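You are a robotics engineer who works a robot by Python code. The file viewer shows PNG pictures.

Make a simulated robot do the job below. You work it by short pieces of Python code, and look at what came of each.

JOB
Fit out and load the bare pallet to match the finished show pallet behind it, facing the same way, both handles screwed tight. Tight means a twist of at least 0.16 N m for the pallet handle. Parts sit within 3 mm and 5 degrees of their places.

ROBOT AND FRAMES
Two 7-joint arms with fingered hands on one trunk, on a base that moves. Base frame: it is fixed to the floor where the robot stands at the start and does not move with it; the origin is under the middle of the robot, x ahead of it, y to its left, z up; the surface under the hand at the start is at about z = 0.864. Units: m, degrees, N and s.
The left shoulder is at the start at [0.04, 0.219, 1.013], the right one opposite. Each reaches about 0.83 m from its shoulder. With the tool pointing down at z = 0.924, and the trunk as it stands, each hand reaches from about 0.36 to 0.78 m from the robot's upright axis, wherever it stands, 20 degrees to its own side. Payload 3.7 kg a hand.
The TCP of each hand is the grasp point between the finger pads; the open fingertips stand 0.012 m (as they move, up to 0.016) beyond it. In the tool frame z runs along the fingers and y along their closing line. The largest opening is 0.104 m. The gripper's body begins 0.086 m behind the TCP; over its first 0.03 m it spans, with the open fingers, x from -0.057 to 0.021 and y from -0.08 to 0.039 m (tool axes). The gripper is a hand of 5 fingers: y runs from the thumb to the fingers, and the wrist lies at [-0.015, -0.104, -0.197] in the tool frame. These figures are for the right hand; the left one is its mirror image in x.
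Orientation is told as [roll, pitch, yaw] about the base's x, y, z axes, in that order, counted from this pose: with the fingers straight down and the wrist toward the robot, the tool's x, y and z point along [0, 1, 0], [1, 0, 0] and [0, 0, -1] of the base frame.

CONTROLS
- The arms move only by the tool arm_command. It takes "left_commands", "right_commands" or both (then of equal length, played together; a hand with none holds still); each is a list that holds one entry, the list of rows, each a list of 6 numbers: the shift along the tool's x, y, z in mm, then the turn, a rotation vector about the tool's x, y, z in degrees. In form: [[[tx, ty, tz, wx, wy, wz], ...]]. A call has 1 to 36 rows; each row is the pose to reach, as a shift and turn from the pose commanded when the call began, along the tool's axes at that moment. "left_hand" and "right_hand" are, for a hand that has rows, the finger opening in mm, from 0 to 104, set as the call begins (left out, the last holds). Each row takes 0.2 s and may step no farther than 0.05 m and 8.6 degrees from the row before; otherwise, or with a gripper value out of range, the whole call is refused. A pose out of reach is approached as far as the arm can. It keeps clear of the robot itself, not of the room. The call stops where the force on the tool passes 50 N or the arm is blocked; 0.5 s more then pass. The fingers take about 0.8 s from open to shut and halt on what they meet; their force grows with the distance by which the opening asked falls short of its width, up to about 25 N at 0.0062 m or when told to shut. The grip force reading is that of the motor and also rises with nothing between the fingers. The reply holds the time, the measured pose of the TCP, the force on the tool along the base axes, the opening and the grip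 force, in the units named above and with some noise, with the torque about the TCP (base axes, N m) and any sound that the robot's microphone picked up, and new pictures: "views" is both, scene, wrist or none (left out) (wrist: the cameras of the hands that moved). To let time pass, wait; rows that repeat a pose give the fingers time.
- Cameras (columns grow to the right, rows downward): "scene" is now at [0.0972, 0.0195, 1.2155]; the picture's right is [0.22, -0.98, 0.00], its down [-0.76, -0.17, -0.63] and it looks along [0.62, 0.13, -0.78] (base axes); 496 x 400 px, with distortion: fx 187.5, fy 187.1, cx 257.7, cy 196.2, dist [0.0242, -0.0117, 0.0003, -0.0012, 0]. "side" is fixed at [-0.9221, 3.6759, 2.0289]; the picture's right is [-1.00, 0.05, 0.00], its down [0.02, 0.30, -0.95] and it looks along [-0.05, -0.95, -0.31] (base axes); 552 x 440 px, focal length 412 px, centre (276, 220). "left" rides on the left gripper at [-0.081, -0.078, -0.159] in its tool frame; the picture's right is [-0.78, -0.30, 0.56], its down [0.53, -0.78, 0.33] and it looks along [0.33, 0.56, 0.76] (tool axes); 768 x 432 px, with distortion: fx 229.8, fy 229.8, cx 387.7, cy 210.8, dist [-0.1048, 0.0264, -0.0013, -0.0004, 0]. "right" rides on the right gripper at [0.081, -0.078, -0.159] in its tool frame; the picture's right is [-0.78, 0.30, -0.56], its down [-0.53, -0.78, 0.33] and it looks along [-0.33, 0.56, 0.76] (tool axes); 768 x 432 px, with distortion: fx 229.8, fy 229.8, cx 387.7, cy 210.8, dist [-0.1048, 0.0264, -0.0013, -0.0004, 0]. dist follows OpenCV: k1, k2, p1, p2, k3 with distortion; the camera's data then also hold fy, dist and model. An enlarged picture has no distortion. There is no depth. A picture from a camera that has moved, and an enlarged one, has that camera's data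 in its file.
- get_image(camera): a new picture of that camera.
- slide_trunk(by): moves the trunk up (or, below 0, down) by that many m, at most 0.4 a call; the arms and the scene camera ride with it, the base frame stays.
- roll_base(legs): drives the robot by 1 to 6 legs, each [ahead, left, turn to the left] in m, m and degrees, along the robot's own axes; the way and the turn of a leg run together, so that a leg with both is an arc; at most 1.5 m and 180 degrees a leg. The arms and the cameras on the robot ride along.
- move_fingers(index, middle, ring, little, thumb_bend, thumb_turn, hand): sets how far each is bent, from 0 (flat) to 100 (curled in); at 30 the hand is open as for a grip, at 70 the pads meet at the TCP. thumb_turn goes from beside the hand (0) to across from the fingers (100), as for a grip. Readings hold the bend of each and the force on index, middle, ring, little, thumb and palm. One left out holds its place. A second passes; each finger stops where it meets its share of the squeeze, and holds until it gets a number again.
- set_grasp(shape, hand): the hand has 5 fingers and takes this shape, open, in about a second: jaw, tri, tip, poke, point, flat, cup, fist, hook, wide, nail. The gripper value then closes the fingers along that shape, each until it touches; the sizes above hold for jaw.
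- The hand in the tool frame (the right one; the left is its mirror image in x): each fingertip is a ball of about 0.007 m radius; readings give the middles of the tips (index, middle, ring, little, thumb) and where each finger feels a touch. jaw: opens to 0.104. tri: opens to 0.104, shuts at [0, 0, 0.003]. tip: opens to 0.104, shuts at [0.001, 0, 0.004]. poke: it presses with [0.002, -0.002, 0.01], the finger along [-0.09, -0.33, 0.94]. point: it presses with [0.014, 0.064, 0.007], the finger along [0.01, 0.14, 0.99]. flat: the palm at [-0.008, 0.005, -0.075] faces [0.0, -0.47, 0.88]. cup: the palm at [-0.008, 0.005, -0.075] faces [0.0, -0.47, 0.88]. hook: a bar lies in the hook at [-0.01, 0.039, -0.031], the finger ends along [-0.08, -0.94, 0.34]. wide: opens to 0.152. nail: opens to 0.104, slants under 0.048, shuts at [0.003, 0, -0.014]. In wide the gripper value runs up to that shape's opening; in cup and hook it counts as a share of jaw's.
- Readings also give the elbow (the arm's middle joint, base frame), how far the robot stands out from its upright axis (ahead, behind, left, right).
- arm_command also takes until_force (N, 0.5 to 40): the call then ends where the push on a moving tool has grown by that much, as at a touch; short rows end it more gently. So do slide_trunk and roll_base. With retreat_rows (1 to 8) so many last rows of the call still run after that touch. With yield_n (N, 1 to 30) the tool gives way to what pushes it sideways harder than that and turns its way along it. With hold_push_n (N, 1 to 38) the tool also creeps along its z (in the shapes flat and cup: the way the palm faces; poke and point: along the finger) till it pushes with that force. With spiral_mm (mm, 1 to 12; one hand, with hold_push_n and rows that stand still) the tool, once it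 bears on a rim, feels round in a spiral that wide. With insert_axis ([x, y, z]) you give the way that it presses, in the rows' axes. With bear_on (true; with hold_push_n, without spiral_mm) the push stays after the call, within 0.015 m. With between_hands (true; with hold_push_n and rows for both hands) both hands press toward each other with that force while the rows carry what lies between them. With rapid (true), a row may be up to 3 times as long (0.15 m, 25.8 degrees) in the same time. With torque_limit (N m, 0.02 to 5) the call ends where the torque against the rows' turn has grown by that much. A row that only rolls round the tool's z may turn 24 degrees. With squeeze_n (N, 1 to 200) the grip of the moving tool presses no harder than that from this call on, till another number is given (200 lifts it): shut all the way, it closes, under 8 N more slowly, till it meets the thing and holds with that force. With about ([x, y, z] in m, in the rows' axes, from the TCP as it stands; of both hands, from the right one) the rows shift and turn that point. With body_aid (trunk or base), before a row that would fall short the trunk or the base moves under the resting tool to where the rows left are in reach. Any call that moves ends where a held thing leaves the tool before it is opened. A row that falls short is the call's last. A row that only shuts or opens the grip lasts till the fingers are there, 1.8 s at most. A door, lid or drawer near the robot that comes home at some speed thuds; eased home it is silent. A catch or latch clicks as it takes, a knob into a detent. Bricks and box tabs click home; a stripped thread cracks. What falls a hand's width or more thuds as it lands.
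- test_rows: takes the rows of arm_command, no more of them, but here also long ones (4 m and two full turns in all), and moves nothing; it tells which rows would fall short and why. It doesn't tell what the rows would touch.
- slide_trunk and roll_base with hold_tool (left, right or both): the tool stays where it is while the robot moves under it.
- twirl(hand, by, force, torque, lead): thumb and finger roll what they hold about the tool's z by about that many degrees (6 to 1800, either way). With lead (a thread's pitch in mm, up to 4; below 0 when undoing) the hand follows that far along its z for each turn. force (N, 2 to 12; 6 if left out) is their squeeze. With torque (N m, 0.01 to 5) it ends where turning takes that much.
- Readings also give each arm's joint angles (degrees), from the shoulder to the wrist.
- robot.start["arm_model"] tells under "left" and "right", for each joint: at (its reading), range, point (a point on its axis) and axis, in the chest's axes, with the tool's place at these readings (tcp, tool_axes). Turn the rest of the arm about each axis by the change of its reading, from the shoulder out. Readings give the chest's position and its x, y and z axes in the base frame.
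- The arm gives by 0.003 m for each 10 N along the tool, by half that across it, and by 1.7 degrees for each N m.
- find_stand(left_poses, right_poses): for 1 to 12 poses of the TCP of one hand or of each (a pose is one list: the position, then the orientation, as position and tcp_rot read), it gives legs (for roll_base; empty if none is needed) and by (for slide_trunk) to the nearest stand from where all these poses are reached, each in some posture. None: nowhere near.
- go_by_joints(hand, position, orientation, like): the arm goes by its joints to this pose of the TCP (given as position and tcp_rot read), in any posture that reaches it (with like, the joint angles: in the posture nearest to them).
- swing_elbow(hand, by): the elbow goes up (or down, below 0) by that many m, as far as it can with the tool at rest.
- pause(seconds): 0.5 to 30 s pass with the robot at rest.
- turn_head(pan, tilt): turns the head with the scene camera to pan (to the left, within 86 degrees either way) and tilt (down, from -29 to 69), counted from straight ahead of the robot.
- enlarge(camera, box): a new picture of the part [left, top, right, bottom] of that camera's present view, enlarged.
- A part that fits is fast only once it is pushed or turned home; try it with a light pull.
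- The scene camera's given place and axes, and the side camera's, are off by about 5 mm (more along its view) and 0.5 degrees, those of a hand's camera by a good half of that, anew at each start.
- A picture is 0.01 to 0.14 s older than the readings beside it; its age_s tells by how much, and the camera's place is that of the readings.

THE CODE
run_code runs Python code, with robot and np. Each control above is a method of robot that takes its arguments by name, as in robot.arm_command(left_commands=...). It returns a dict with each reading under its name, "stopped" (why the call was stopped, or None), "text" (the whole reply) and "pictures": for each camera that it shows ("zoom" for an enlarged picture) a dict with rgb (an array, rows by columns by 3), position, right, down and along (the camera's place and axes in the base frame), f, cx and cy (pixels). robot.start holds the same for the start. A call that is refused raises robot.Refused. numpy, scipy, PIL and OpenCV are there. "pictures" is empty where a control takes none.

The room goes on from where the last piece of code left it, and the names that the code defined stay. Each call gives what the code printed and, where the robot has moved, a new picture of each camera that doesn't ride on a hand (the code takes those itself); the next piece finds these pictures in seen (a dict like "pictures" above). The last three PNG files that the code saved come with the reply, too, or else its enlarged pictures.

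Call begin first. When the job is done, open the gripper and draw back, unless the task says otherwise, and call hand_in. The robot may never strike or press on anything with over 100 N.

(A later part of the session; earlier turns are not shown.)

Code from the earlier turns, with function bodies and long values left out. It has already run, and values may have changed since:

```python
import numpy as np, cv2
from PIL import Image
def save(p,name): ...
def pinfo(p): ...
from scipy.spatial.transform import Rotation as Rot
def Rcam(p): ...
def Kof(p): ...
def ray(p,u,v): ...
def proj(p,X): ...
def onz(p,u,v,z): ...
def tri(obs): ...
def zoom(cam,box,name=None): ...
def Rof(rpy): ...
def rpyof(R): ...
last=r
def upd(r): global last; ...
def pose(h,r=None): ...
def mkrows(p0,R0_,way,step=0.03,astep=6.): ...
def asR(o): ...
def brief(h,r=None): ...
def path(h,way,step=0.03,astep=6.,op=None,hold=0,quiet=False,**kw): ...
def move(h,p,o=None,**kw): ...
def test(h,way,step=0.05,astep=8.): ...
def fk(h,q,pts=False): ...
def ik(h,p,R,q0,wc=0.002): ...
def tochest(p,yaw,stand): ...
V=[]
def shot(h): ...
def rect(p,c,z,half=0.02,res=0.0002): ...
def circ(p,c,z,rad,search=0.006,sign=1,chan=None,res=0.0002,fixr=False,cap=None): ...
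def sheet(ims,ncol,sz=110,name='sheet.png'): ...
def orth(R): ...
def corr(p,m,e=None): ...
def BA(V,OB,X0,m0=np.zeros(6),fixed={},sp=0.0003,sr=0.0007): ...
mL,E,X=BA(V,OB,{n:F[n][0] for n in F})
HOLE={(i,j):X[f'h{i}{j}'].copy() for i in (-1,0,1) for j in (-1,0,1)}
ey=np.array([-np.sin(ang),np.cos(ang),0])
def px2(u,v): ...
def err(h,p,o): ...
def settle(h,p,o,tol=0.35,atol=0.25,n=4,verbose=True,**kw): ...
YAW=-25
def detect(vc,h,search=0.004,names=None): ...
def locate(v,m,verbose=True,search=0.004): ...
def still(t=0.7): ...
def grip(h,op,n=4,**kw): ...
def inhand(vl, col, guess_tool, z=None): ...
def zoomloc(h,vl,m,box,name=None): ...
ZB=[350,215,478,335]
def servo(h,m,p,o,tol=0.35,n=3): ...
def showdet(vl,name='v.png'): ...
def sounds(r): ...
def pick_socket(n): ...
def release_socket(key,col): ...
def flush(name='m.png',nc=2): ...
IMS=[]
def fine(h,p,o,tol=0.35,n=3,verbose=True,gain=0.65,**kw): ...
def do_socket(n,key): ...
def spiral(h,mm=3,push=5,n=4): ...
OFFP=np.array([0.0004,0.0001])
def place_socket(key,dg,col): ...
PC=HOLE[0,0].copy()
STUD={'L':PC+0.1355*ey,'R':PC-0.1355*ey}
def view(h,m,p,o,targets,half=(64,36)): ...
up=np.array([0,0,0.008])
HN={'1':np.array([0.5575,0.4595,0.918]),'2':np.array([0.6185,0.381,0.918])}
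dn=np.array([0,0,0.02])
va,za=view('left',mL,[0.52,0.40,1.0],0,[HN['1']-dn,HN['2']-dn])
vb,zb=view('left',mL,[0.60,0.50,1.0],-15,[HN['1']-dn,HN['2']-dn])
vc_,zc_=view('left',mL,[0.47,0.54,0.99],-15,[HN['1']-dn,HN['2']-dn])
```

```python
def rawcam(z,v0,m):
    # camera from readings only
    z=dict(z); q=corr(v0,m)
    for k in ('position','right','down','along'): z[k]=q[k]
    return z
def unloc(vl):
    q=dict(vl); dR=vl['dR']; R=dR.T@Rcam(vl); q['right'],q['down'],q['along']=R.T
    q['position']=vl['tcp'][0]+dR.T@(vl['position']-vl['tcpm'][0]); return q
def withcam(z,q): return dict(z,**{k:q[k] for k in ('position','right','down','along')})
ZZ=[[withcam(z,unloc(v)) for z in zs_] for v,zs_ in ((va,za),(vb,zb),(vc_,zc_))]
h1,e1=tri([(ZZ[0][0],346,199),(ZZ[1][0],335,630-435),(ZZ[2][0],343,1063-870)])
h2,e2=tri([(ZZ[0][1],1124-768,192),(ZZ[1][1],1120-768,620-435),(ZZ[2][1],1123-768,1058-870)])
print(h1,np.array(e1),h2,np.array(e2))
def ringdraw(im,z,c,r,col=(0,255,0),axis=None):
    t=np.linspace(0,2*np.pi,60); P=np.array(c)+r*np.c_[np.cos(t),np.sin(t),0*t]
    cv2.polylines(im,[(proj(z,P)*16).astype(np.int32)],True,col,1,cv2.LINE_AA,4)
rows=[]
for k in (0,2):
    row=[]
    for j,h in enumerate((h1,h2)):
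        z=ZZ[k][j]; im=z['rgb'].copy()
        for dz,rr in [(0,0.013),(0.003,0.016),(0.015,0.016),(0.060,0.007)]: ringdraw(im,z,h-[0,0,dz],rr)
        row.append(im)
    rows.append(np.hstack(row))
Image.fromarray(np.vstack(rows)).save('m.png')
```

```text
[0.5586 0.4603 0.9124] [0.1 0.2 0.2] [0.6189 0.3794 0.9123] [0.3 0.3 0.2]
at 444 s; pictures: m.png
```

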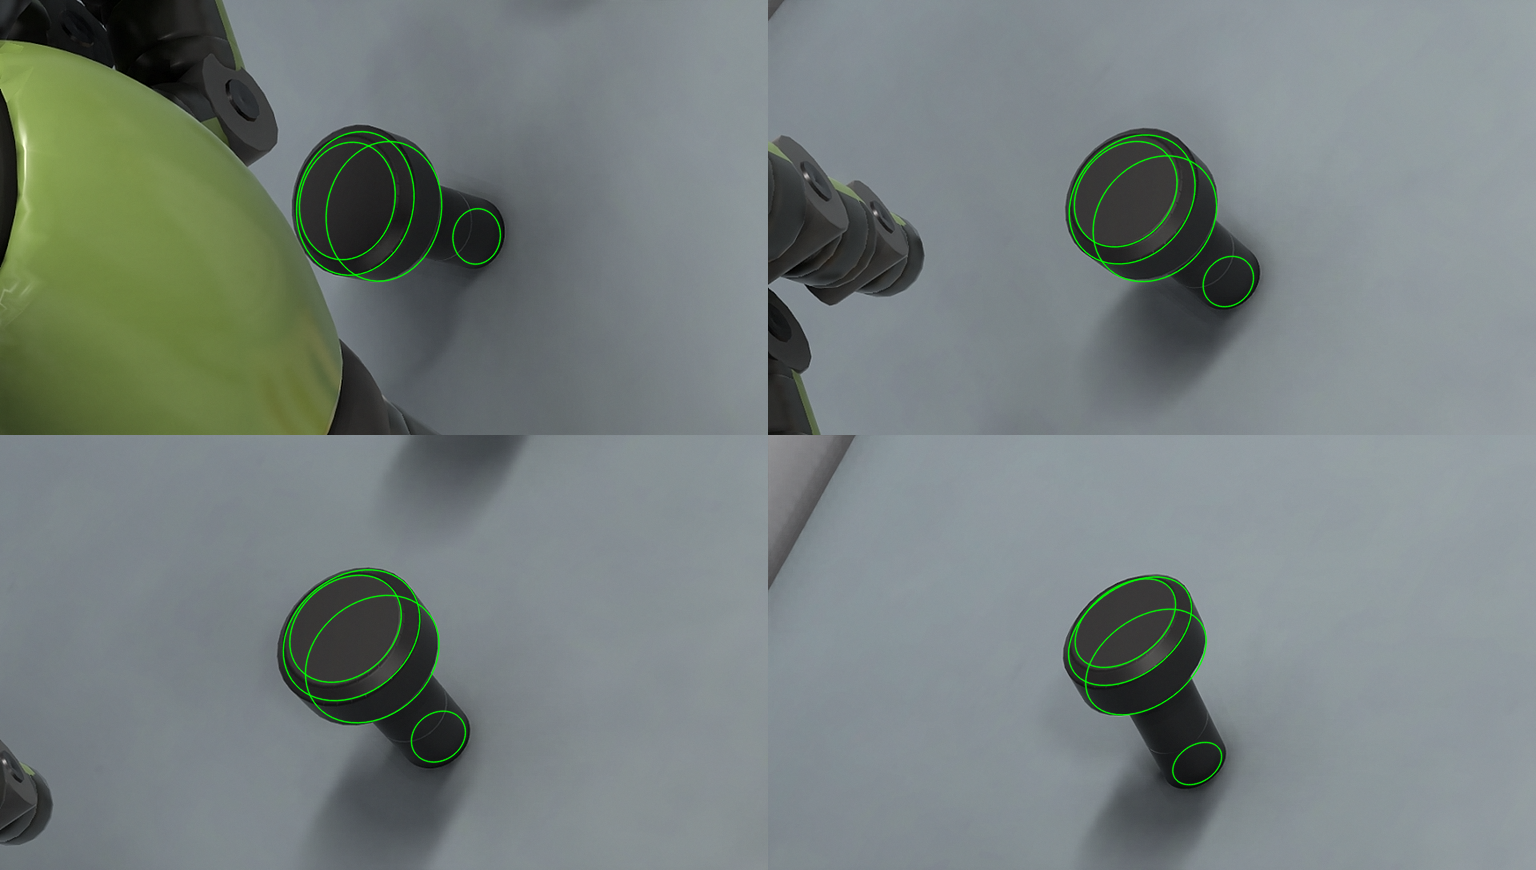

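```python
HN={'1':h1,'2':h2}
STUD={'L':np.array([0.4287,0.2307,0.8885]),'R':np.array([0.5143,-0.0259,0.8885])}
for s in 'LR':
    q=[*STUD[s][:2],0.94]
    print(s,test('left',[([0.48,0.3,1.0],0),(q,20),(q,40),(q,20),(q,0),(q,-30),(q,-60),(q,-80),(q,-100),(q,-120)]).split('\n')[0])
r=upd(robot.set_grasp(shape='tri',hand='left'))
c=HN['1']; YH=0
path('left',[([c[0],c[1],0.98],YH),([c[0],c[1],0.935],YH)],step=0.02,op=56,hold=1); still()
fine('left',[c[0],c[1],0.93],YH,tol=0.6)
v=shot('left'); q=corr(v,mL); z=withcam(zoom('left',ZB),q); im=z['rgb'].copy()
for dz,rr in [(0,0.014),(0.003,0.017),(0.058,0.008)]: ringdraw(im,z,c-[0,0,dz],rr)
Image.fromarray(im).save('m.png')
```

```text
L every row is in reach
R left hand would fall short: row 10 (row 10: the arm is stretched; short by 0.001 m and 4.0 degrees; no clear posture reaches the last pose from here; it does with the base 0.1 m ahead and 0.0 to the left; it does with the tool turned by [8.0, -29.0, 0.0] degrees about the base axes; with body_aid the robot looks for a place from which the rows are in reach)
left t 449.4 p [0.559, 0.461, 0.9363] [-0.3, -0.2, 0.1] F [-0.1, -0.4, 0.5] T [-0.04, -0.02, 0.03] op 0.056 g 0.1 stop: None
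fine [[0.0, -0.8, -6.7], [-0.9, 1.7, -3.7], [0.2, -1.3, -0.5], [1.3, 1.8, 0.4]] [-0.2 -0.2 -0.1]
at 454 s; pictures: scene, side, m.png
```

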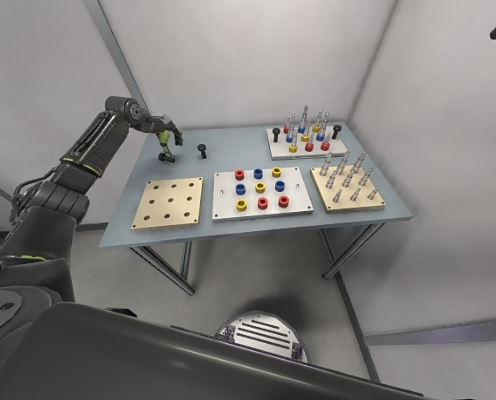

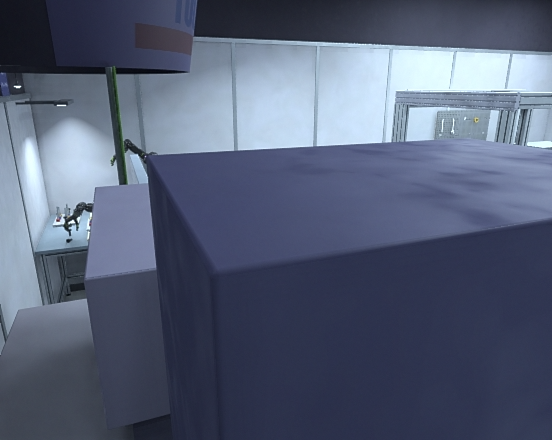

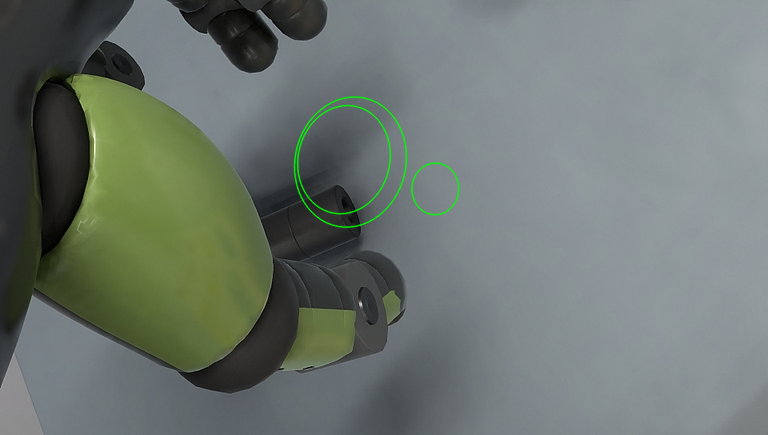

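```python
print(last['text'])
p,R=pose('left')
r=move('left',[p[0],p[1],0.99],YH,step=0.01); sounds(r)
r=move('left',[0.52,0.55,0.99],YH,step=0.015,hold=2); sounds(r); still(1.0)
v=shot('left'); q=corr(v,mL); u=proj(q,[0.55,0.47,0.865])[0]; z1=withcam(zoom('left',[u[0]-80,u[1]-45,u[0]+80,u[1]+45],'z'),q); save(v,'v.png')
S=robot.get_image(camera='scene')['pictures']['scene']; u=proj(S,[0.55,0.47,0.865])[0]; zs1=zoom('scene',[u[0]-40,u[1]-32,u[0]+40,u[1]+32],'s');
```

```text
clock: 453.9
left_position: [0.5573, 0.4585, 0.9296]
left_tcp_rot: [0.2, 0.2, 0.1]
left_force: [-1.1, 0.1, 0.5]
left_mean force: [-0.16, -0.11, -0.26]
left_ft_torque: [0.0, 0.01, 0.02]
left_opening: 0.056
left_gripper_force: 0.0
left_shape: tri
left_bend: [48.0, 48.0, 95.0, 96.0, 49.0, 100.0]
left_finger forces: [0.0, 0.0, 0.1, 0.0, 0.0, 0.0]
left_fingertips: [[-0.008, 0.0345, 0.0035], [0.0086, 0.0348, 0.0046], [0.0251, -0.0076, -0.0546], [0.0361, -0.0084, -0.0614], [-0.0002, -0.0345, 0.0031]]
left_joint angles: [54.1, 49.6, -33.8, 64.3, 57.3, -65.5, -0.4]
left_elbow: [0.1644, 0.4529, 1.0765]
right_position: [0.3586, -0.2223, 1.3315]
right_tcp_rot: [-0.2, 0.1, 0.0]
right_force: [0.9, 0.0, 0.4]
right_mean force: [0.38, -0.08, 0.01]
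right_ft_torque: [-0.01, 0.03, -0.01]
right_opening: 0.1038
right_gripper_force: 0.0
right_shape: jaw
right_bend: [30.0, 30.0, 30.0, 30.0, 30.0, 97.0]
right_finger forces: [0.0, 0.0, 0.0, 0.0, 0.0, 0.1]
right_fingertips: [[0.0059, 0.0581, 0.0039], [-0.0114, 0.0581, 0.0038], [-0.0287, 0.0589, -0.001], [-0.0433, 0.0578, -0.0195], [0.0001, -0.0594, 0.0017]]
right_joint angles: [134.0, 48.1, -79.6, 96.7, -83.3, 104.9, -130.0]
right_elbow: [0.1405, -0.4431, 1.3482]
trunk travel left (down, up): [-0.424, 0.048]
robot x, y, heading: [-0.0599, 0.0006, -0.0]
stands out: [0.686, 0.325, 0.532, 0.512]
chest position: [-0.0582, 0.0013, 1.187]
chest axes: [[1.0, -0.0002, -0.0022], [0.0002, 1.0, -0.0007], [0.0022, 0.0007, 1.0]]
head pan, tilt: [12.4, 51.0]
left t 455.7 p [0.5579, 0.4605, 0.9906] [0.1, -0.2, -0.2] F [-0.8, -0.5, 0.4] T [0.03, -0.02, 0.0] op 0.056 g 0.2 stop: None
left t 457.6 p [0.5203, 0.5488, 0.9887] [0.0, -0.2, -0.2] F [-0.1, -0.2, 0.1] T [0.0, 0.05, -0.02] op 0.056 g 0.0 stop: None
at 459 s; pictures: scene, side, z.png, v.png, s.png
```

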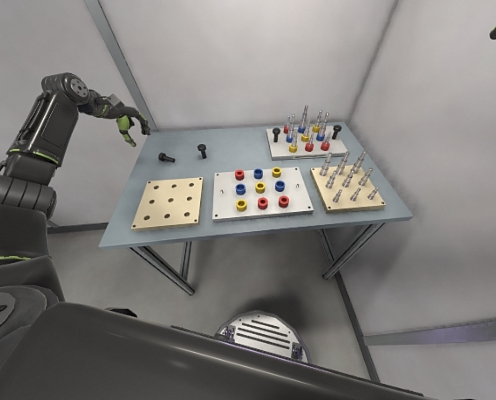

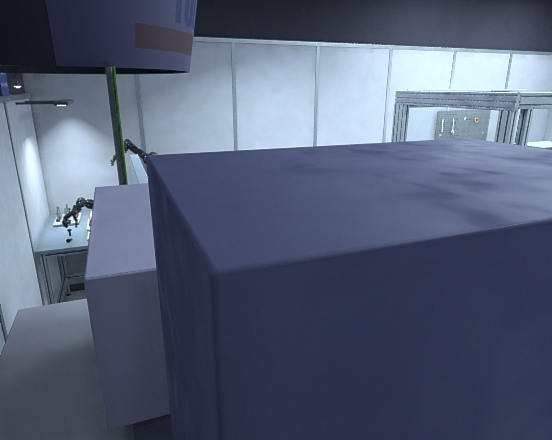

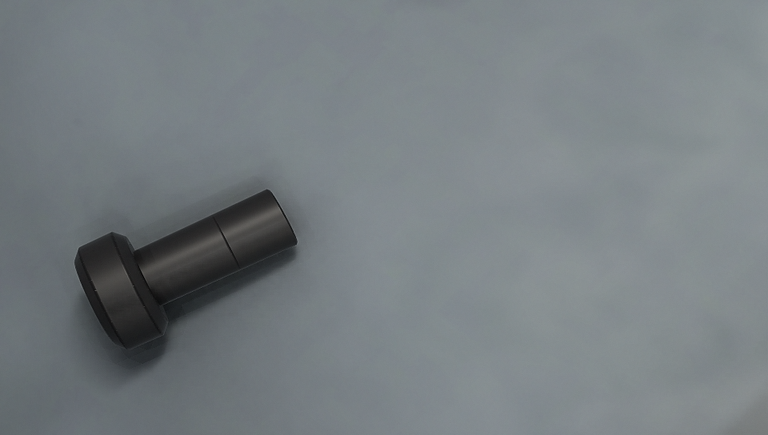

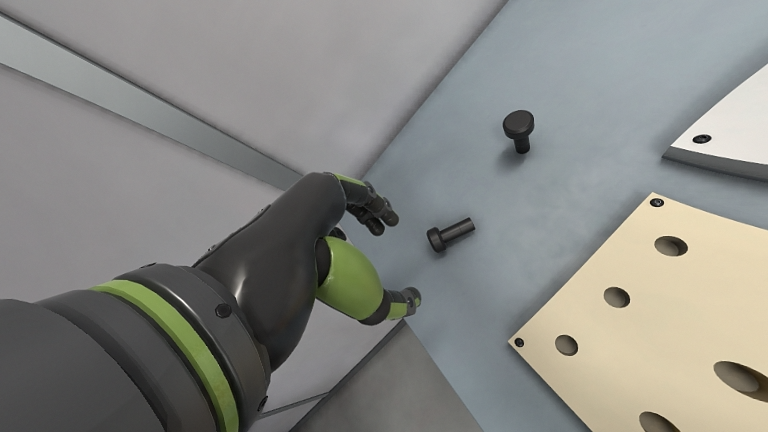

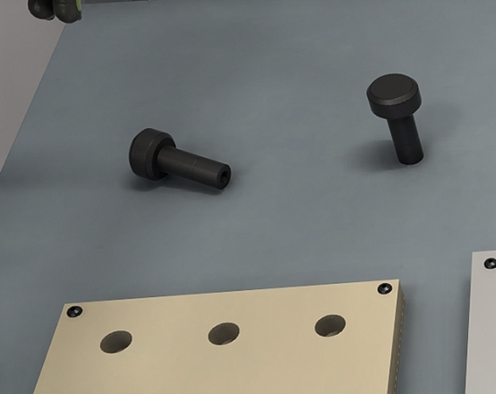

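```python
c=HN['2']
def look(c,rings,h='left',m=None,box=None):
    v=shot(h); q=corr(v,mL if m is None else m); z=withcam(zoom(h,box or ZB),q); im=z['rgb'].copy()
    for dz,rr in rings: ringdraw(im,z,np.array(c)-[0,0,dz],rr)
    IMS.append(im); return z
HR=[(0,0.014),(0.003,0.017),(0.058,0.008)]
move('left',[c[0],c[1],0.99],YH,step=0.012,hold=2); still(); print(last['left_joint angles'],last['chest position']); look(c,HR)
move('left',[c[0],c[1],0.955],YH,step=0.005,hold=2,until_force=3); still(); look(c,HR)
move('left',[c[0],c[1],0.93],YH,step=0.004,hold=2,until_force=3); still(); look(c,HR)
flush()
```

```text
left t 462.7 p [0.6185, 0.3792, 0.9918] [0.0, 0.0, 0.2] F [-0.7, 0.0, 0.5] T [-0.01, -0.03, 0.01] op 0.056 g 0.1 stop: None
[68.9, 36.8, -39.1, 55.2, 49.9, -71.5, 4.6] [-0.0558, -0.0003, 1.1865]
left t 465.5 p [0.6199, 0.3813, 0.9553] [0.0, 0.0, -0.2] F [0.2, 0.3, 0.2] T [-0.01, 0.01, -0.01] op 0.056 g 0.1 stop: None
left t 468.2 p [0.6182, 0.3775, 0.9295] [0.0, 0.1, 0.4] F [-0.1, 0.6, -0.6] T [0.03, 0.05, 0.02] op 0.056 g 0.0 stop: None
at 469 s; pictures: scene, side, m.png
```

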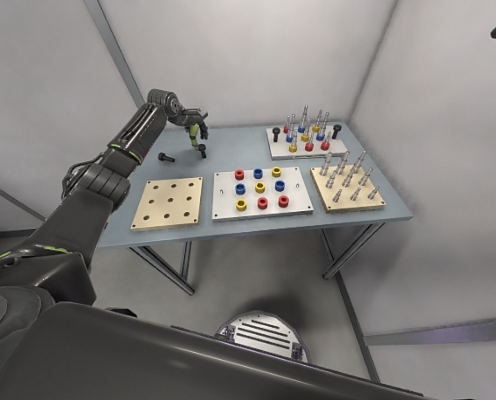

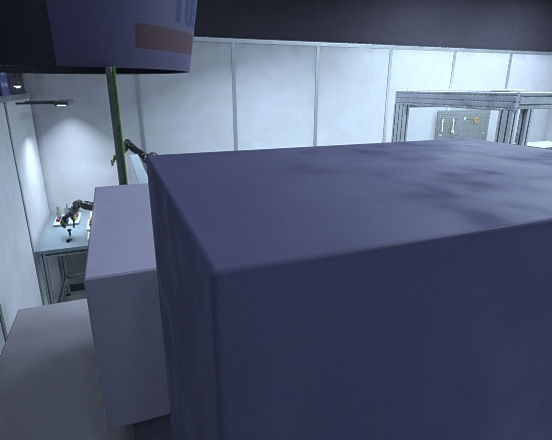

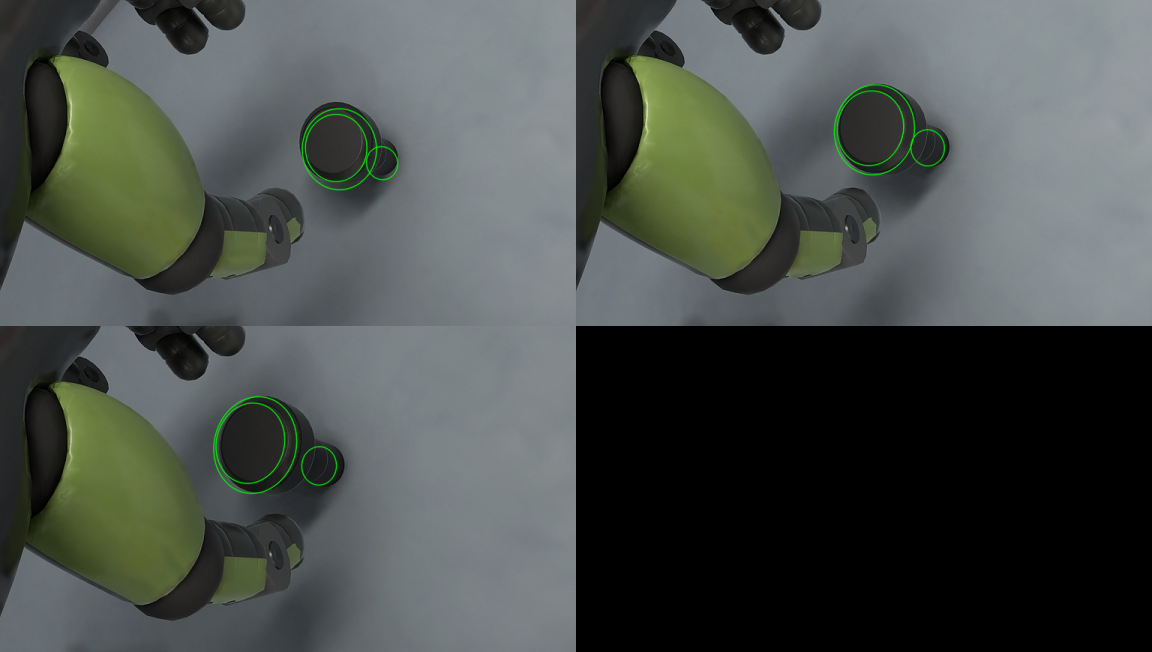

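```python
def knobpos(z,guess):
    d=circ(z,guess,guess[2],0.0138,search=0.004,sign=0,res=0.0001); return d
for i in range(3):
    still(0.5); z=look(c,HR); print(last['clock'],last['left_position'],last['left_tcp_rot'],last['chest position'],last['chest axes'][2],knobpos(z,c)['C'])
move('left',[c[0],c[1],0.925],YH,step=0.002,hold=1)
for i in range(3):
    still(0.5); z=look(c,HR); print(last['clock'],last['left_position'],last['left_tcp_rot'],last['chest position'],last['chest axes'][2],knobpos(z,c)['C'])
flush()
```

```text
469.4 [0.6183, 0.3772, 0.9298] [0.0, 0.1, 0.4] [-0.0558, -0.0003, 1.1865] [0.0025, 0.0003, 1.0] [0.6185 0.3777 0.9123]
469.9 [0.6183, 0.3773, 0.9298] [0.0, 0.1, 0.4] [-0.0558, -0.0003, 1.1865] [0.0025, 0.0003, 1.0] [0.6184 0.3777 0.9123]
470.4 [0.6183, 0.3773, 0.9298] [0.0, 0.1, 0.4] [-0.0558, -0.0003, 1.1865] [0.0025, 0.0003, 1.0] [0.6184 0.3777 0.9123]
left t 471.3 p [0.6189, 0.3785, 0.9251] [-0.1, 0.0, -0.2] F [-0.5, 0.1, -0.3] T [0.0, 0.02, 0.09] op 0.056 g 0.0 stop: None
471.8 [0.6188, 0.3785, 0.925] [-0.1, 0.0, -0.1] [-0.0558, -0.0003, 1.1865] [0.0025, 0.0003, 1.0] [0.6215 0.3804 0.9123]
472.3 [0.6188, 0.3785, 0.9251] [-0.1, 0.0, -0.1] [-0.0558, -0.0003, 1.1865] [0.0025, 0.0003, 1.0] [0.6212 0.3801 0.9123]
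472.8 [0.6188, 0.3786, 0.9251] [-0.1, 0.0, -0.1] [-0.0558, -0.0003, 1.1865] [0.0025, 0.0003, 1.0] [0.6214 0.3804 0.9123]
at 473 s; pictures: scene, side, m.png
```

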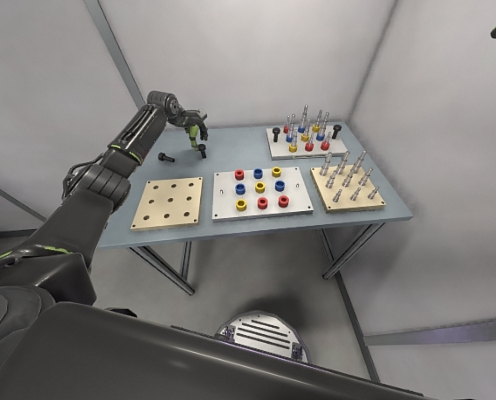

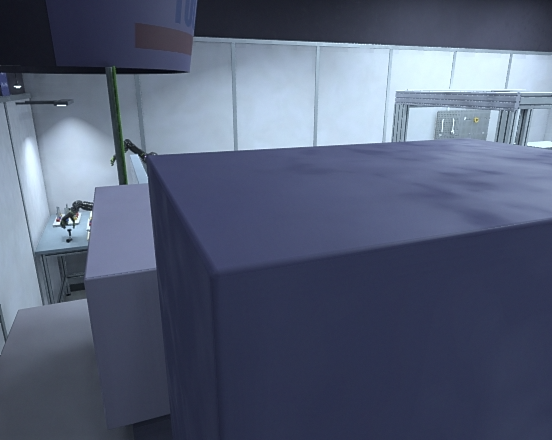

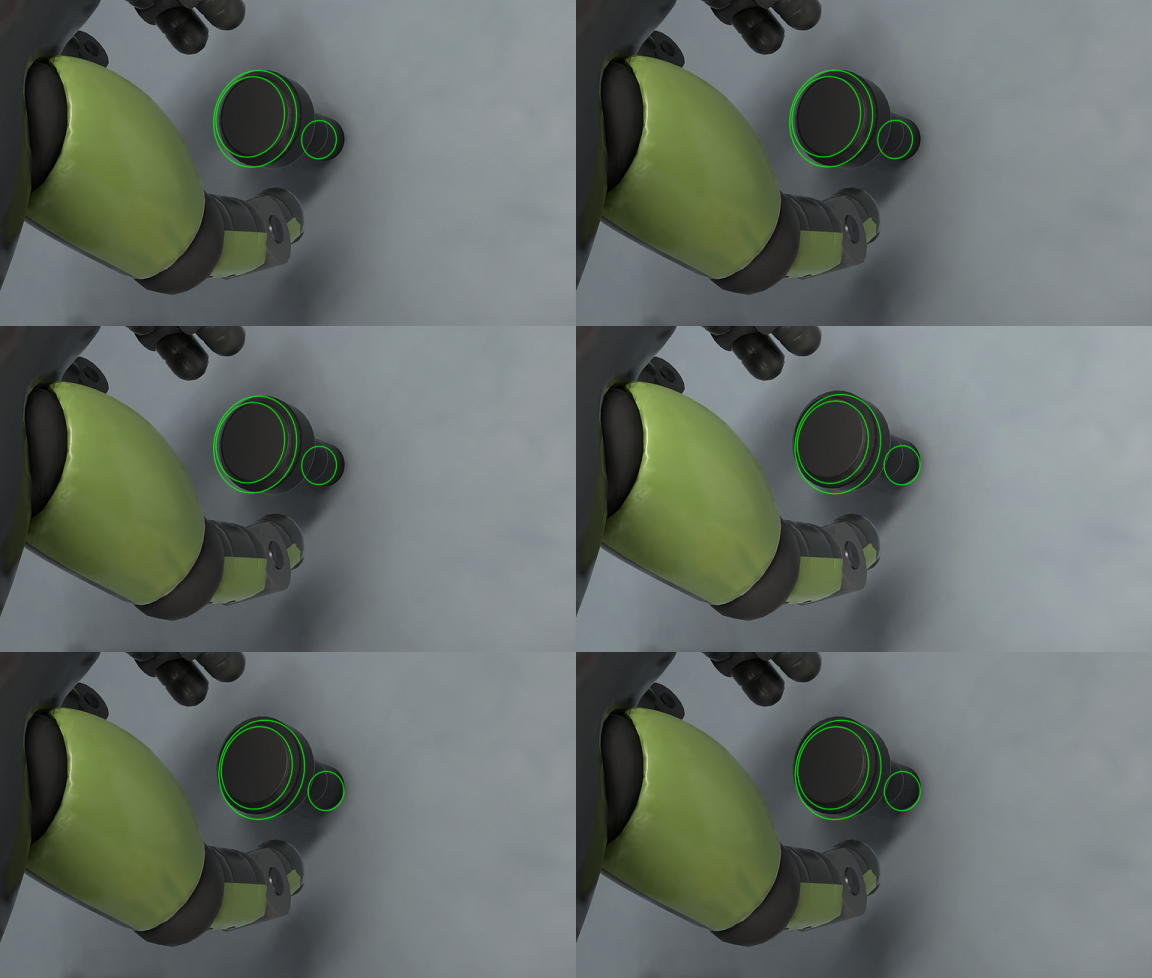

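```python
def mountof(v):
    p,R=v['tcp']; return R.T@(np.array(v['position'])-p)*1000, Rot.from_matrix(R.T@orth(Rcam(v))).as_rotvec(degrees=True)
for k in range(0,10,2): print(*mountof(V[k]))
v=shot('left'); print('now',*mountof(v),v['position'],last['left_position'])
def fkbase(h,r=None):
    r=r or last; p,R=fk(h,r[h+'_joint angles']); C=np.array(r['chest axes']).T
    return np.array(r['chest position'])+C@p,C@R
for dz in (0.001,-0.001,0.0,0.0):
    r=upd(robot.arm_command(left_commands=[[[0,0,-dz*1000,0,0,0]]*2])); still(0.6); v=shot('left'); z=look(c,HR)
    print(last['left_position'],last['left_tcp_rot'],'fk',fkbase('left')[0],'cam',v['position'],mountof(v)[0],knobpos(z,c)['uv'])
flush()
```

```text
[ -82.2251  -76.4033 -160.2162] [ -38.7708  -38.3112 -143.6653]
[ -80.1946  -77.8574 -159.4101] [ -38.5524  -38.6043 -143.4201]
[ -81.9278  -77.9609 -159.9061] [ -38.5402  -38.4196 -143.5592]
[ -82.6661  -79.4639 -158.4421] [ -38.667   -38.5585 -143.65  ]
[ -82.3994  -77.3714 -159.2564] [ -38.5342  -38.6661 -143.6932]
now [ -80.2136  -77.3606 -159.4602] [ -38.6496  -38.2909 -143.4743] [0.5413 0.2988 1.0847] [0.6188, 0.3786, 0.9251]
[0.6196, 0.3791, 0.9258] [-0.1, 0.0, -0.1] fk [0.6193 0.3772 0.9271] cam [0.5407 0.2979 1.0839] [ -81.6134  -78.7582 -157.9578] [337.0621 147.6923]
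[0.6183, 0.3789, 0.9246] [-0.1, 0.0, -0.1] fk [0.6193 0.3781 0.9264] cam [0.541  0.2979 1.0835] [ -81.412   -77.1585 -158.7582] [337.072  147.9097]
[0.6182, 0.379, 0.9245] [-0.1, 0.0, -0.1] fk [0.6193 0.3781 0.9264] cam [0.541  0.298  1.0834] [ -81.4118  -77.0585 -158.7582] [337.0793 147.6973]
[0.6182, 0.379, 0.9245] [-0.1, 0.0, -0.1] fk [0.6193 0.3781 0.9264] cam [0.541  0.298  1.0834] [ -81.4118  -77.0585 -158.7582] [337.0656 147.6937]
at 477 s; pictures: scene, side, m.png
```

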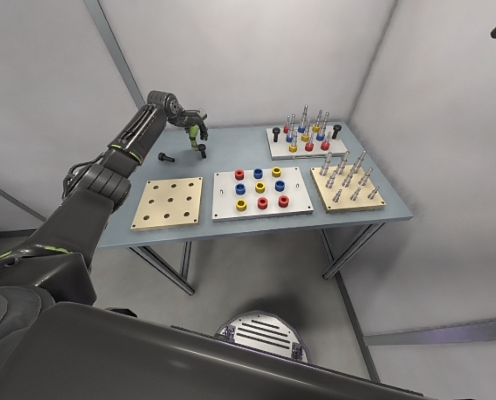

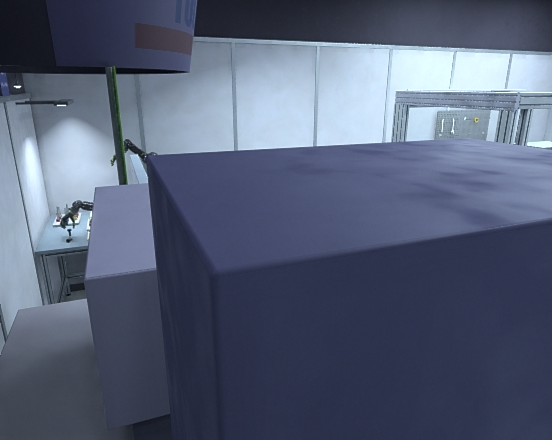

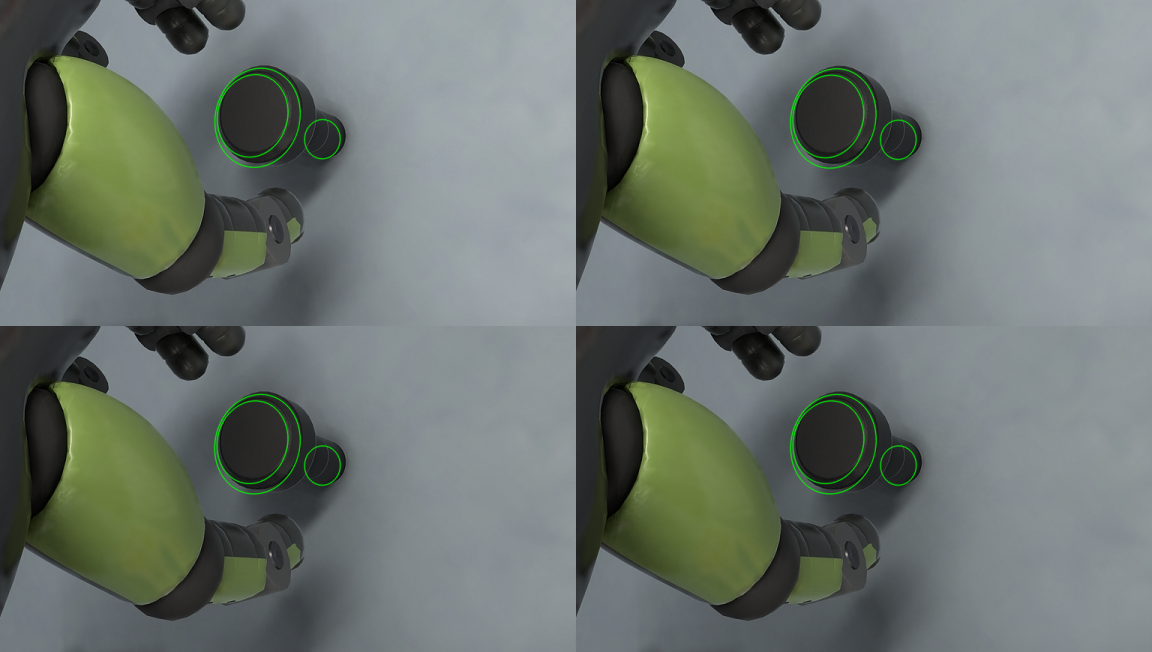

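```python
MOUNT={'left':(np.array([-0.0812,-0.0779,-0.1592]),Rot.from_rotvec(np.mean([mountof(v)[1] for v in V],0),degrees=True).as_matrix())}
MC={'left':mL}
print(np.mean([mountof(v)[0] for v in V],0))
CMD={}
def camat(pic,h,P=None):
    p,R=P if P is not None else CMD[h]; t,Rm=MOUNT[h]; q=dict(pic); q['position']=p+R@t; q['right'],q['down'],q['along']=(R@Rm).T
    return corr(q,MC[h])
def rebase(h,pic=None):
    p,R=pose(h); pic=pic or robot.get_image(camera=h)['pictures'][h]; t,Rm=MOUNT[h]
    Rc=orth(Rcam(pic))@Rm.T; R=R@Rot.from_rotvec(0.5*Rot.from_matrix(R.T@Rc).as_rotvec()).as_matrix()
    CMD[h]=(0.5*(p+np.array(pic['position'])-R@t),R)
def path(h,way,step=0.03,astep=6.,op=None,hold=0,quiet=False,**kw):
    p0,R0_=CMD[h]
    way=[(np.array(p,float),R0_ if o is None else asR(o)) for p,o in way]
    rows=mkrows(p0,R0_,way,step,astep); rows+= [rows[-1]]*hold
    a={h+'_commands':[rows]}
    if op is not None: a[h+'_hand']=float(op)
    r=upd(robot.arm_command(**a,**kw)); sounds(r)
    if r['stopped'] or 'hold_push_n' in kw or 'yield_n' in kw: rebase(h)
    else:
        CMD[h]=way[-1]; e=pose(h)[0]-way[-1][0]
        if np.linalg.norm(e)>0.004: print('!! off by',e*1000)
    if not quiet or r['stopped']: brief(h)
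    return r
def move(h,p,o=None,**kw): return path(h,[(p,o)],**kw)
def shift(h,d,**kw): return move(h,CMD[h][0]+np.array(d,float),None,**kw)
def nudgecmd(h,g=0.3):
    # blend the dead-reckoned pose with the reading (only when free of contact)
    p,R=pose(h); p0,R0_=CMD[h]
    CMD[h]=(p0+g*(p-p0),R0_@Rot.from_rotvec(g*Rot.from_matrix(R0_.T@R).as_rotvec()).as_matrix())
CMD['left']=(np.array([0.6190,0.3784,0.9249]),Rof([-0.05,0.03,-0.0]))
def look(c,rings,h='left',box=None):
    z=camat(zoom(h,box or ZB),h); im=z['rgb'].copy()
    for dz,rr in rings: ringdraw(im,z,np.array(c)-[0,0,dz],rr)
    IMS.append(im); return z
z=look(c,HR); d=knobpos(z,c); print(d['C'],d['r'],d['C']-CMD['left'][0])
d2=circ(z,c,c[2]-0.003,0.0168,search=0.004,sign=1,res=0.0001); print(d2['C'],d2['r'])
sheet([d['vis'],d2['vis']],2,450)
```

```text
[ -81.1851  -78.0011 -159.0495]
[0.6203 0.3785 0.9123] 0.013855577614722387 [ 0.0013  0.0001 -0.0126]
[0.62   0.3782 0.9093] 0.01689878310313818
at 477 s; pictures: sheet.png
```

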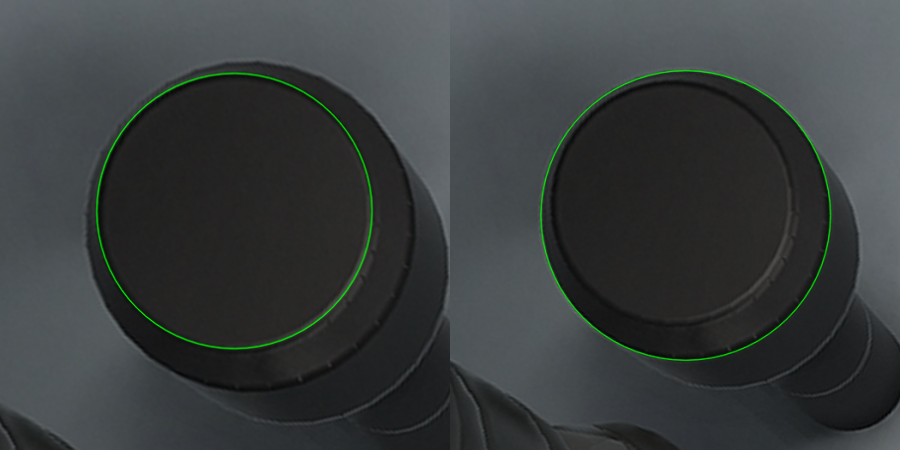

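```python
c2=np.array([0.6201,0.3783,0.9123])
move('left',[c2[0],c2[1],0.9078],YH,step=0.003,hold=2,until_force=2.5); still(0.6)
z=look(c2,HR); d=knobpos(z,c2); print('knob rel',(d['C']-CMD['left'][0])*1000)
if np.abs((d['C']-CMD['left'][0])[:2]).max()<0.0015:
    grip('left',42,n=2)
    grip('left',0,squeeze_n=4); z=look(c2,HR)
    grip('left',0,squeeze_n=12); still(0.5); z=look(c2,HR); d=knobpos(z,c2); print('knob rel',(d['C']-CMD['left'][0])*1000); brief('left')
flush()
```

```text
left t 479.0 p [0.6209, 0.3793, 0.9067] [-0.1, 0.0, -0.1] F [0.5, 0.5, -0.3] T [0.02, 0.0, -0.02] op 0.056 g 0.1 stop: None
knob rel [0.0894 0.462  4.5   ]
left t 480.8 p [0.6209, 0.3793, 0.9069] [-0.1, 0.0, -0.1] F [0.1, -0.6, -1.0] T [-0.02, -0.01, 0.02] op 0.0423 g 0.0 stop: None
   fing [0.0, 0.1, 0.0, 0.0, 0.0, 0.1] [[-0.0076, 0.0292, 0.0041], [0.0088, 0.0283, 0.0036], [0.0003, -0.0278, 0.0033]]
left t 482.3 p [0.6209, 0.3793, 0.9066] [-0.1, 0.0, -0.1] F [-0.7, 0.1, -0.2] T [0.02, -0.03, 0.03] op 0.0275 g 3.2 stop: None
   fing [2.4, 1.4, 0.0, 0.1, 3.8, 0.0] [[-0.0093, 0.0202, 0.003], [0.0093, 0.0194, 0.0034], [-0.0004, -0.0225, 0.0032]]
left t 483.4 p [0.621, 0.3793, 0.9067] [-0.1, 0.0, -0.1] F [0.3, 0.2, -0.3] T [0.0, 0.02, -0.03] op 0.0263 g 12.0 stop: None
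   fing [6.6, 4.9, 0.0, 0.0, 11.7, 0.0] [[-0.0085, 0.0194, 0.004], [0.0093, 0.0194, 0.0034], [-0.0002, -0.0219, 0.0028]]
knob rel [-0.4121  0.9837  4.5   ]
left t 483.9 p [0.6209, 0.3793, 0.9067] [-0.1, 0.0, -0.1] F [-0.5, 0.7, -0.8] T [0.01, 0.02, 0.01] op 0.0265 g 12.3 stop: None
at 484 s; pictures: scene, side, m.png
```

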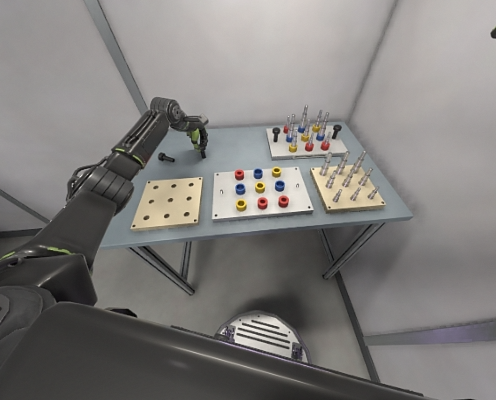

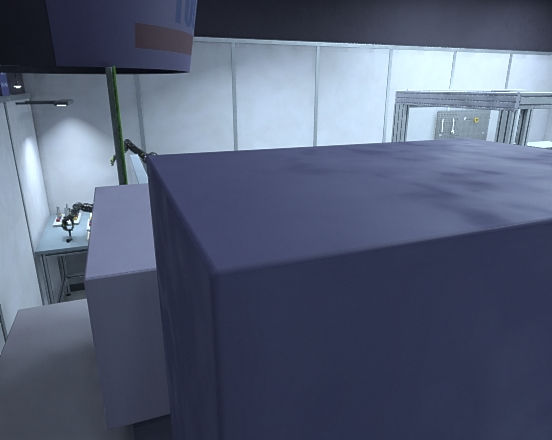

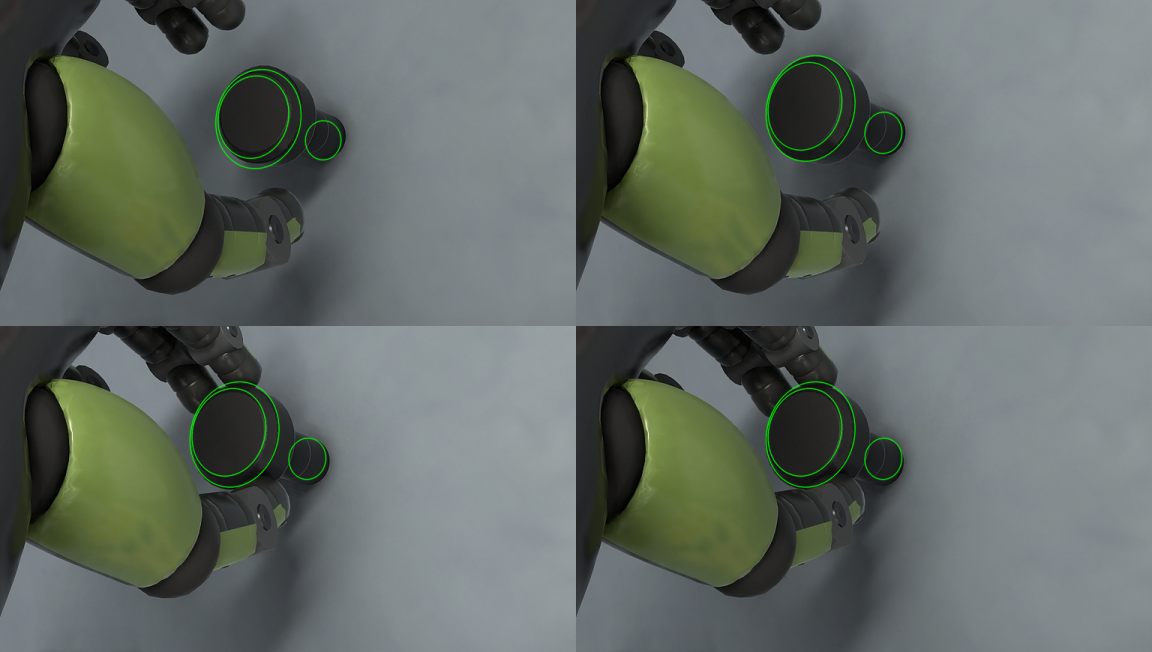

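```python
move('left',[c2[0],c2[1],0.925],YH,step=0.004,quiet=True)
s=STUD['R']; Y0=15
path('left',[([c2[0],c2[1],0.985],YH),([s[0],s[1],0.985],Y0)],step=0.015,astep=3,hold=2); still(0.6); nudgecmd('left')
move('left',[s[0],s[1],0.955],Y0,step=0.005,hold=2,until_force=3); still(0.6); nudgecmd('left')
print(last['left_joint angles'],last['left_finger forces'])
p,R=CMD['left']; top=p+R@np.array([0.0009,-0.0003,-0.0048])
z=look(top,HR); im=IMS[-1]; ringdraw(im,z,s,0.003,(255,0,255)); Image.fromarray(im).save('z.png'); IMS.clear()
v=shot('left'); vl=locate(v,mL); print(vl['tcpm'][0],CMD['left'][0],rpyof(vl['tcpm'][1]))
S=robot.get_image(camera='scene')['pictures']['scene']; u=proj(S,s+[0,0,0.03])[0]; zs1=zoom('scene',[u[0]-35,u[1]-28,u[0]+35,u[1]+28],'s')
save(robot.get_image(camera='right')['pictures']['right'],'r.png')
```

```text
left t 492.9 p [0.5123, -0.0243, 0.9855] [0.0, 0.1, 14.7] F [-1.0, -0.3, -1.0] T [0.01, 0.01, 0.02] op 0.025 g 12.4 stop: None
left t 495.5 p [0.5124, -0.0243, 0.9546] [0.0, 0.1, 14.7] F [0.4, -0.4, -0.2] T [0.0, 0.02, -0.02] op 0.025 g 11.8 stop: None
[65.6, 2.0, -61.4, 79.2, 22.0, -99.8, 70.4] [7.4, 5.4, 0.0, 0.0, 11.8, 0.0]
loc n 5 med 0.18 out [] tcp off mm [-0.51  1.29 -0.14] rot [-0.12 -0.32 -0.06]
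[ 0.5119 -0.023   0.9546] [ 0.5137 -0.0254  0.9549] [-0.1998 -0.1766 14.6434]
at 496 s; pictures: scene, side, z.png, s.png, r.png
```

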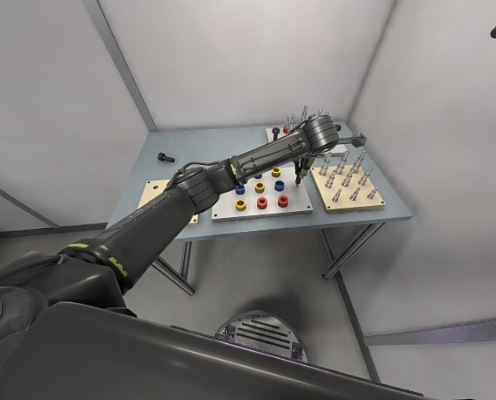

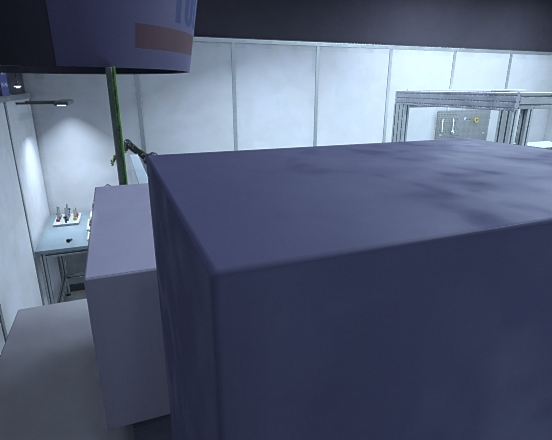

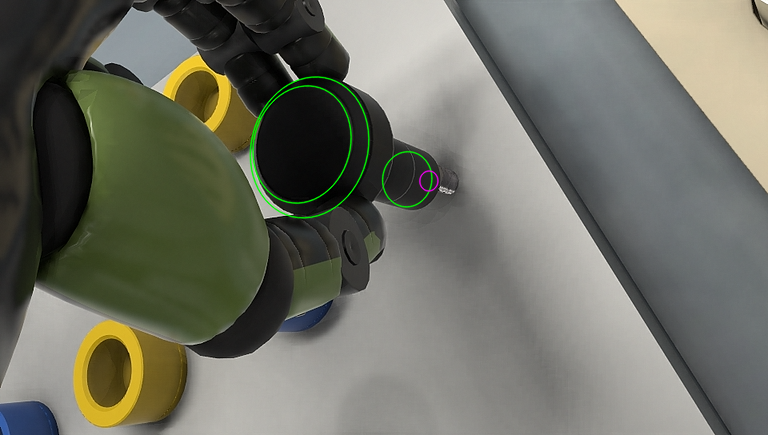

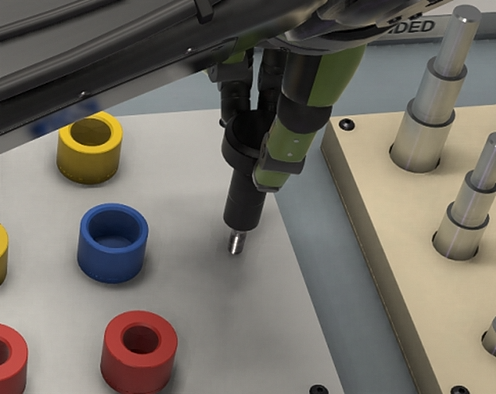

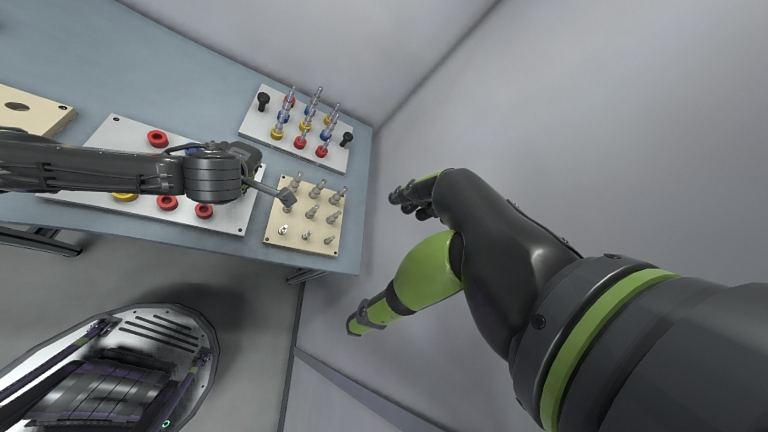

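```python
def elev(p,c,z0,z1,half=0.02,res=0.0001):
    d=np.array(c[:2])-np.array(p['position'][:2]); d/=np.linalg.norm(d); rt=np.array([d[1],-d[0],0])
    xs=np.arange(-half,half+1e-9,res); zs_=np.arange(z1,z0-1e-9,-res)
    X=np.array([c[0],c[1],0])+xs[None,:,None]*rt+zs_[:,None,None]*np.array([0,0,1.])
    uv=proj(p,X.reshape(-1,3)).reshape(len(zs_),len(xs),2).astype(np.float32)
    return cv2.remap(p['rgb'],uv[...,0],uv[...,1],cv2.INTER_CUBIC),rt,xs,zs_
def elevshow(views,c,z0,z1,half=0.02,name='e.png',gamma=0.7,res=0.0001):
    ims=[]
    for p in views:
        im,rt,xs,zs_=elev(p,c,z0,z1,half,res); im=(255*(im/255.)**gamma).astype(np.uint8); print('right dir',rt[:2])
        n=len(xs)//2; im[::6,n]=(255,0,255)
        for mm in range(-int(half*1000),int(half*1000)+1,5): x=int(np.clip(n+round(mm/1000/res),0,len(xs)-1)); im[:8,x]=(255,0,0); im[-8:,x]=(255,0,0)
        ims.append(im)
    Image.fromarray(np.hstack(ims)).save(name)
zl=withcam(z,vl)
elevshow([zl,zs1],s,0.862,0.945)
```

```text
right dir [ 0.8533 -0.5214]
right dir [-0.0855 -0.9963]
at 496 s; pictures: e.png
```

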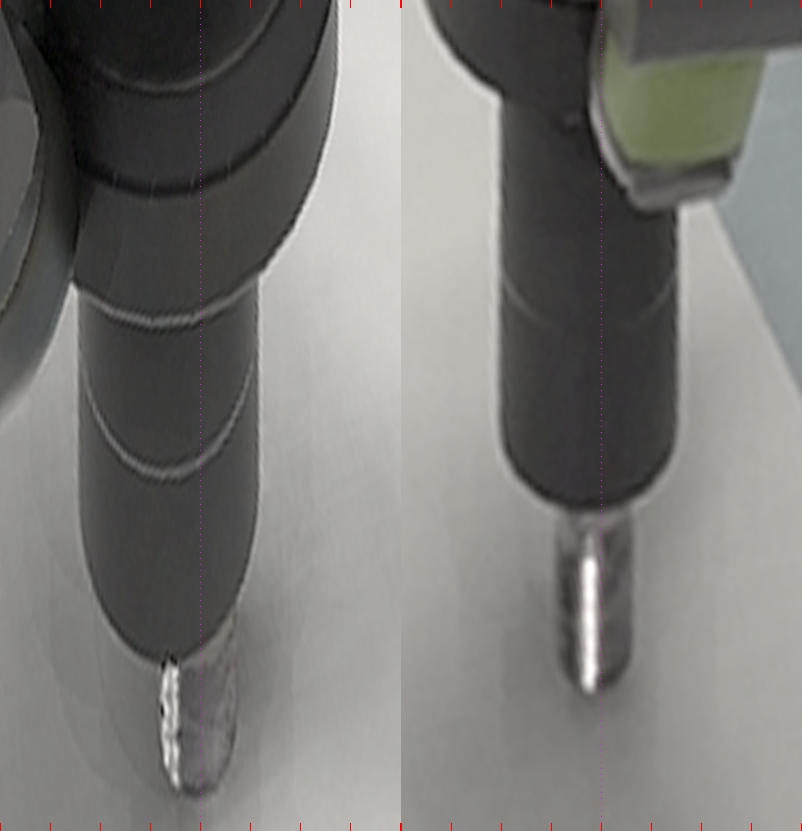

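```python
def twoview(c,z0,z1,h='left',half=0.02,box=None):
    z=camat(zoom(h,box or ZB),h)
    S=robot.get_image(camera='scene')['pictures']['scene']; u=proj(S,[c[0],c[1],(z0+z1)/2])[0]; zs1=zoom('scene',[u[0]-35,u[1]-28,u[0]+35,u[1]+28])
    elevshow([z,zs1],c,z0,z1,half); return z,zs1
CMD['left']=(np.array([0.5120,-0.0236,0.9546]),Rof([-0.08,-0.03,14.7]))
shift('left',[0.003,-0.0009,-0.007],step=0.002,hold=2,until_force=3); still(0.6)
z,zs1=twoview(s,0.862,0.935)
```

```text
left t 497.5 p [0.5162, -0.0257, 0.9467] [0.0, 0.2, 14.7] F [-0.1, -0.2, -1.5] T [0.01, 0.0, 0.0] op 0.025 g 11.5 stop: None
right dir [ 0.8715 -0.4904]
right dir [-0.0855 -0.9963]
at 498 s; pictures: scene, side, e.png
```

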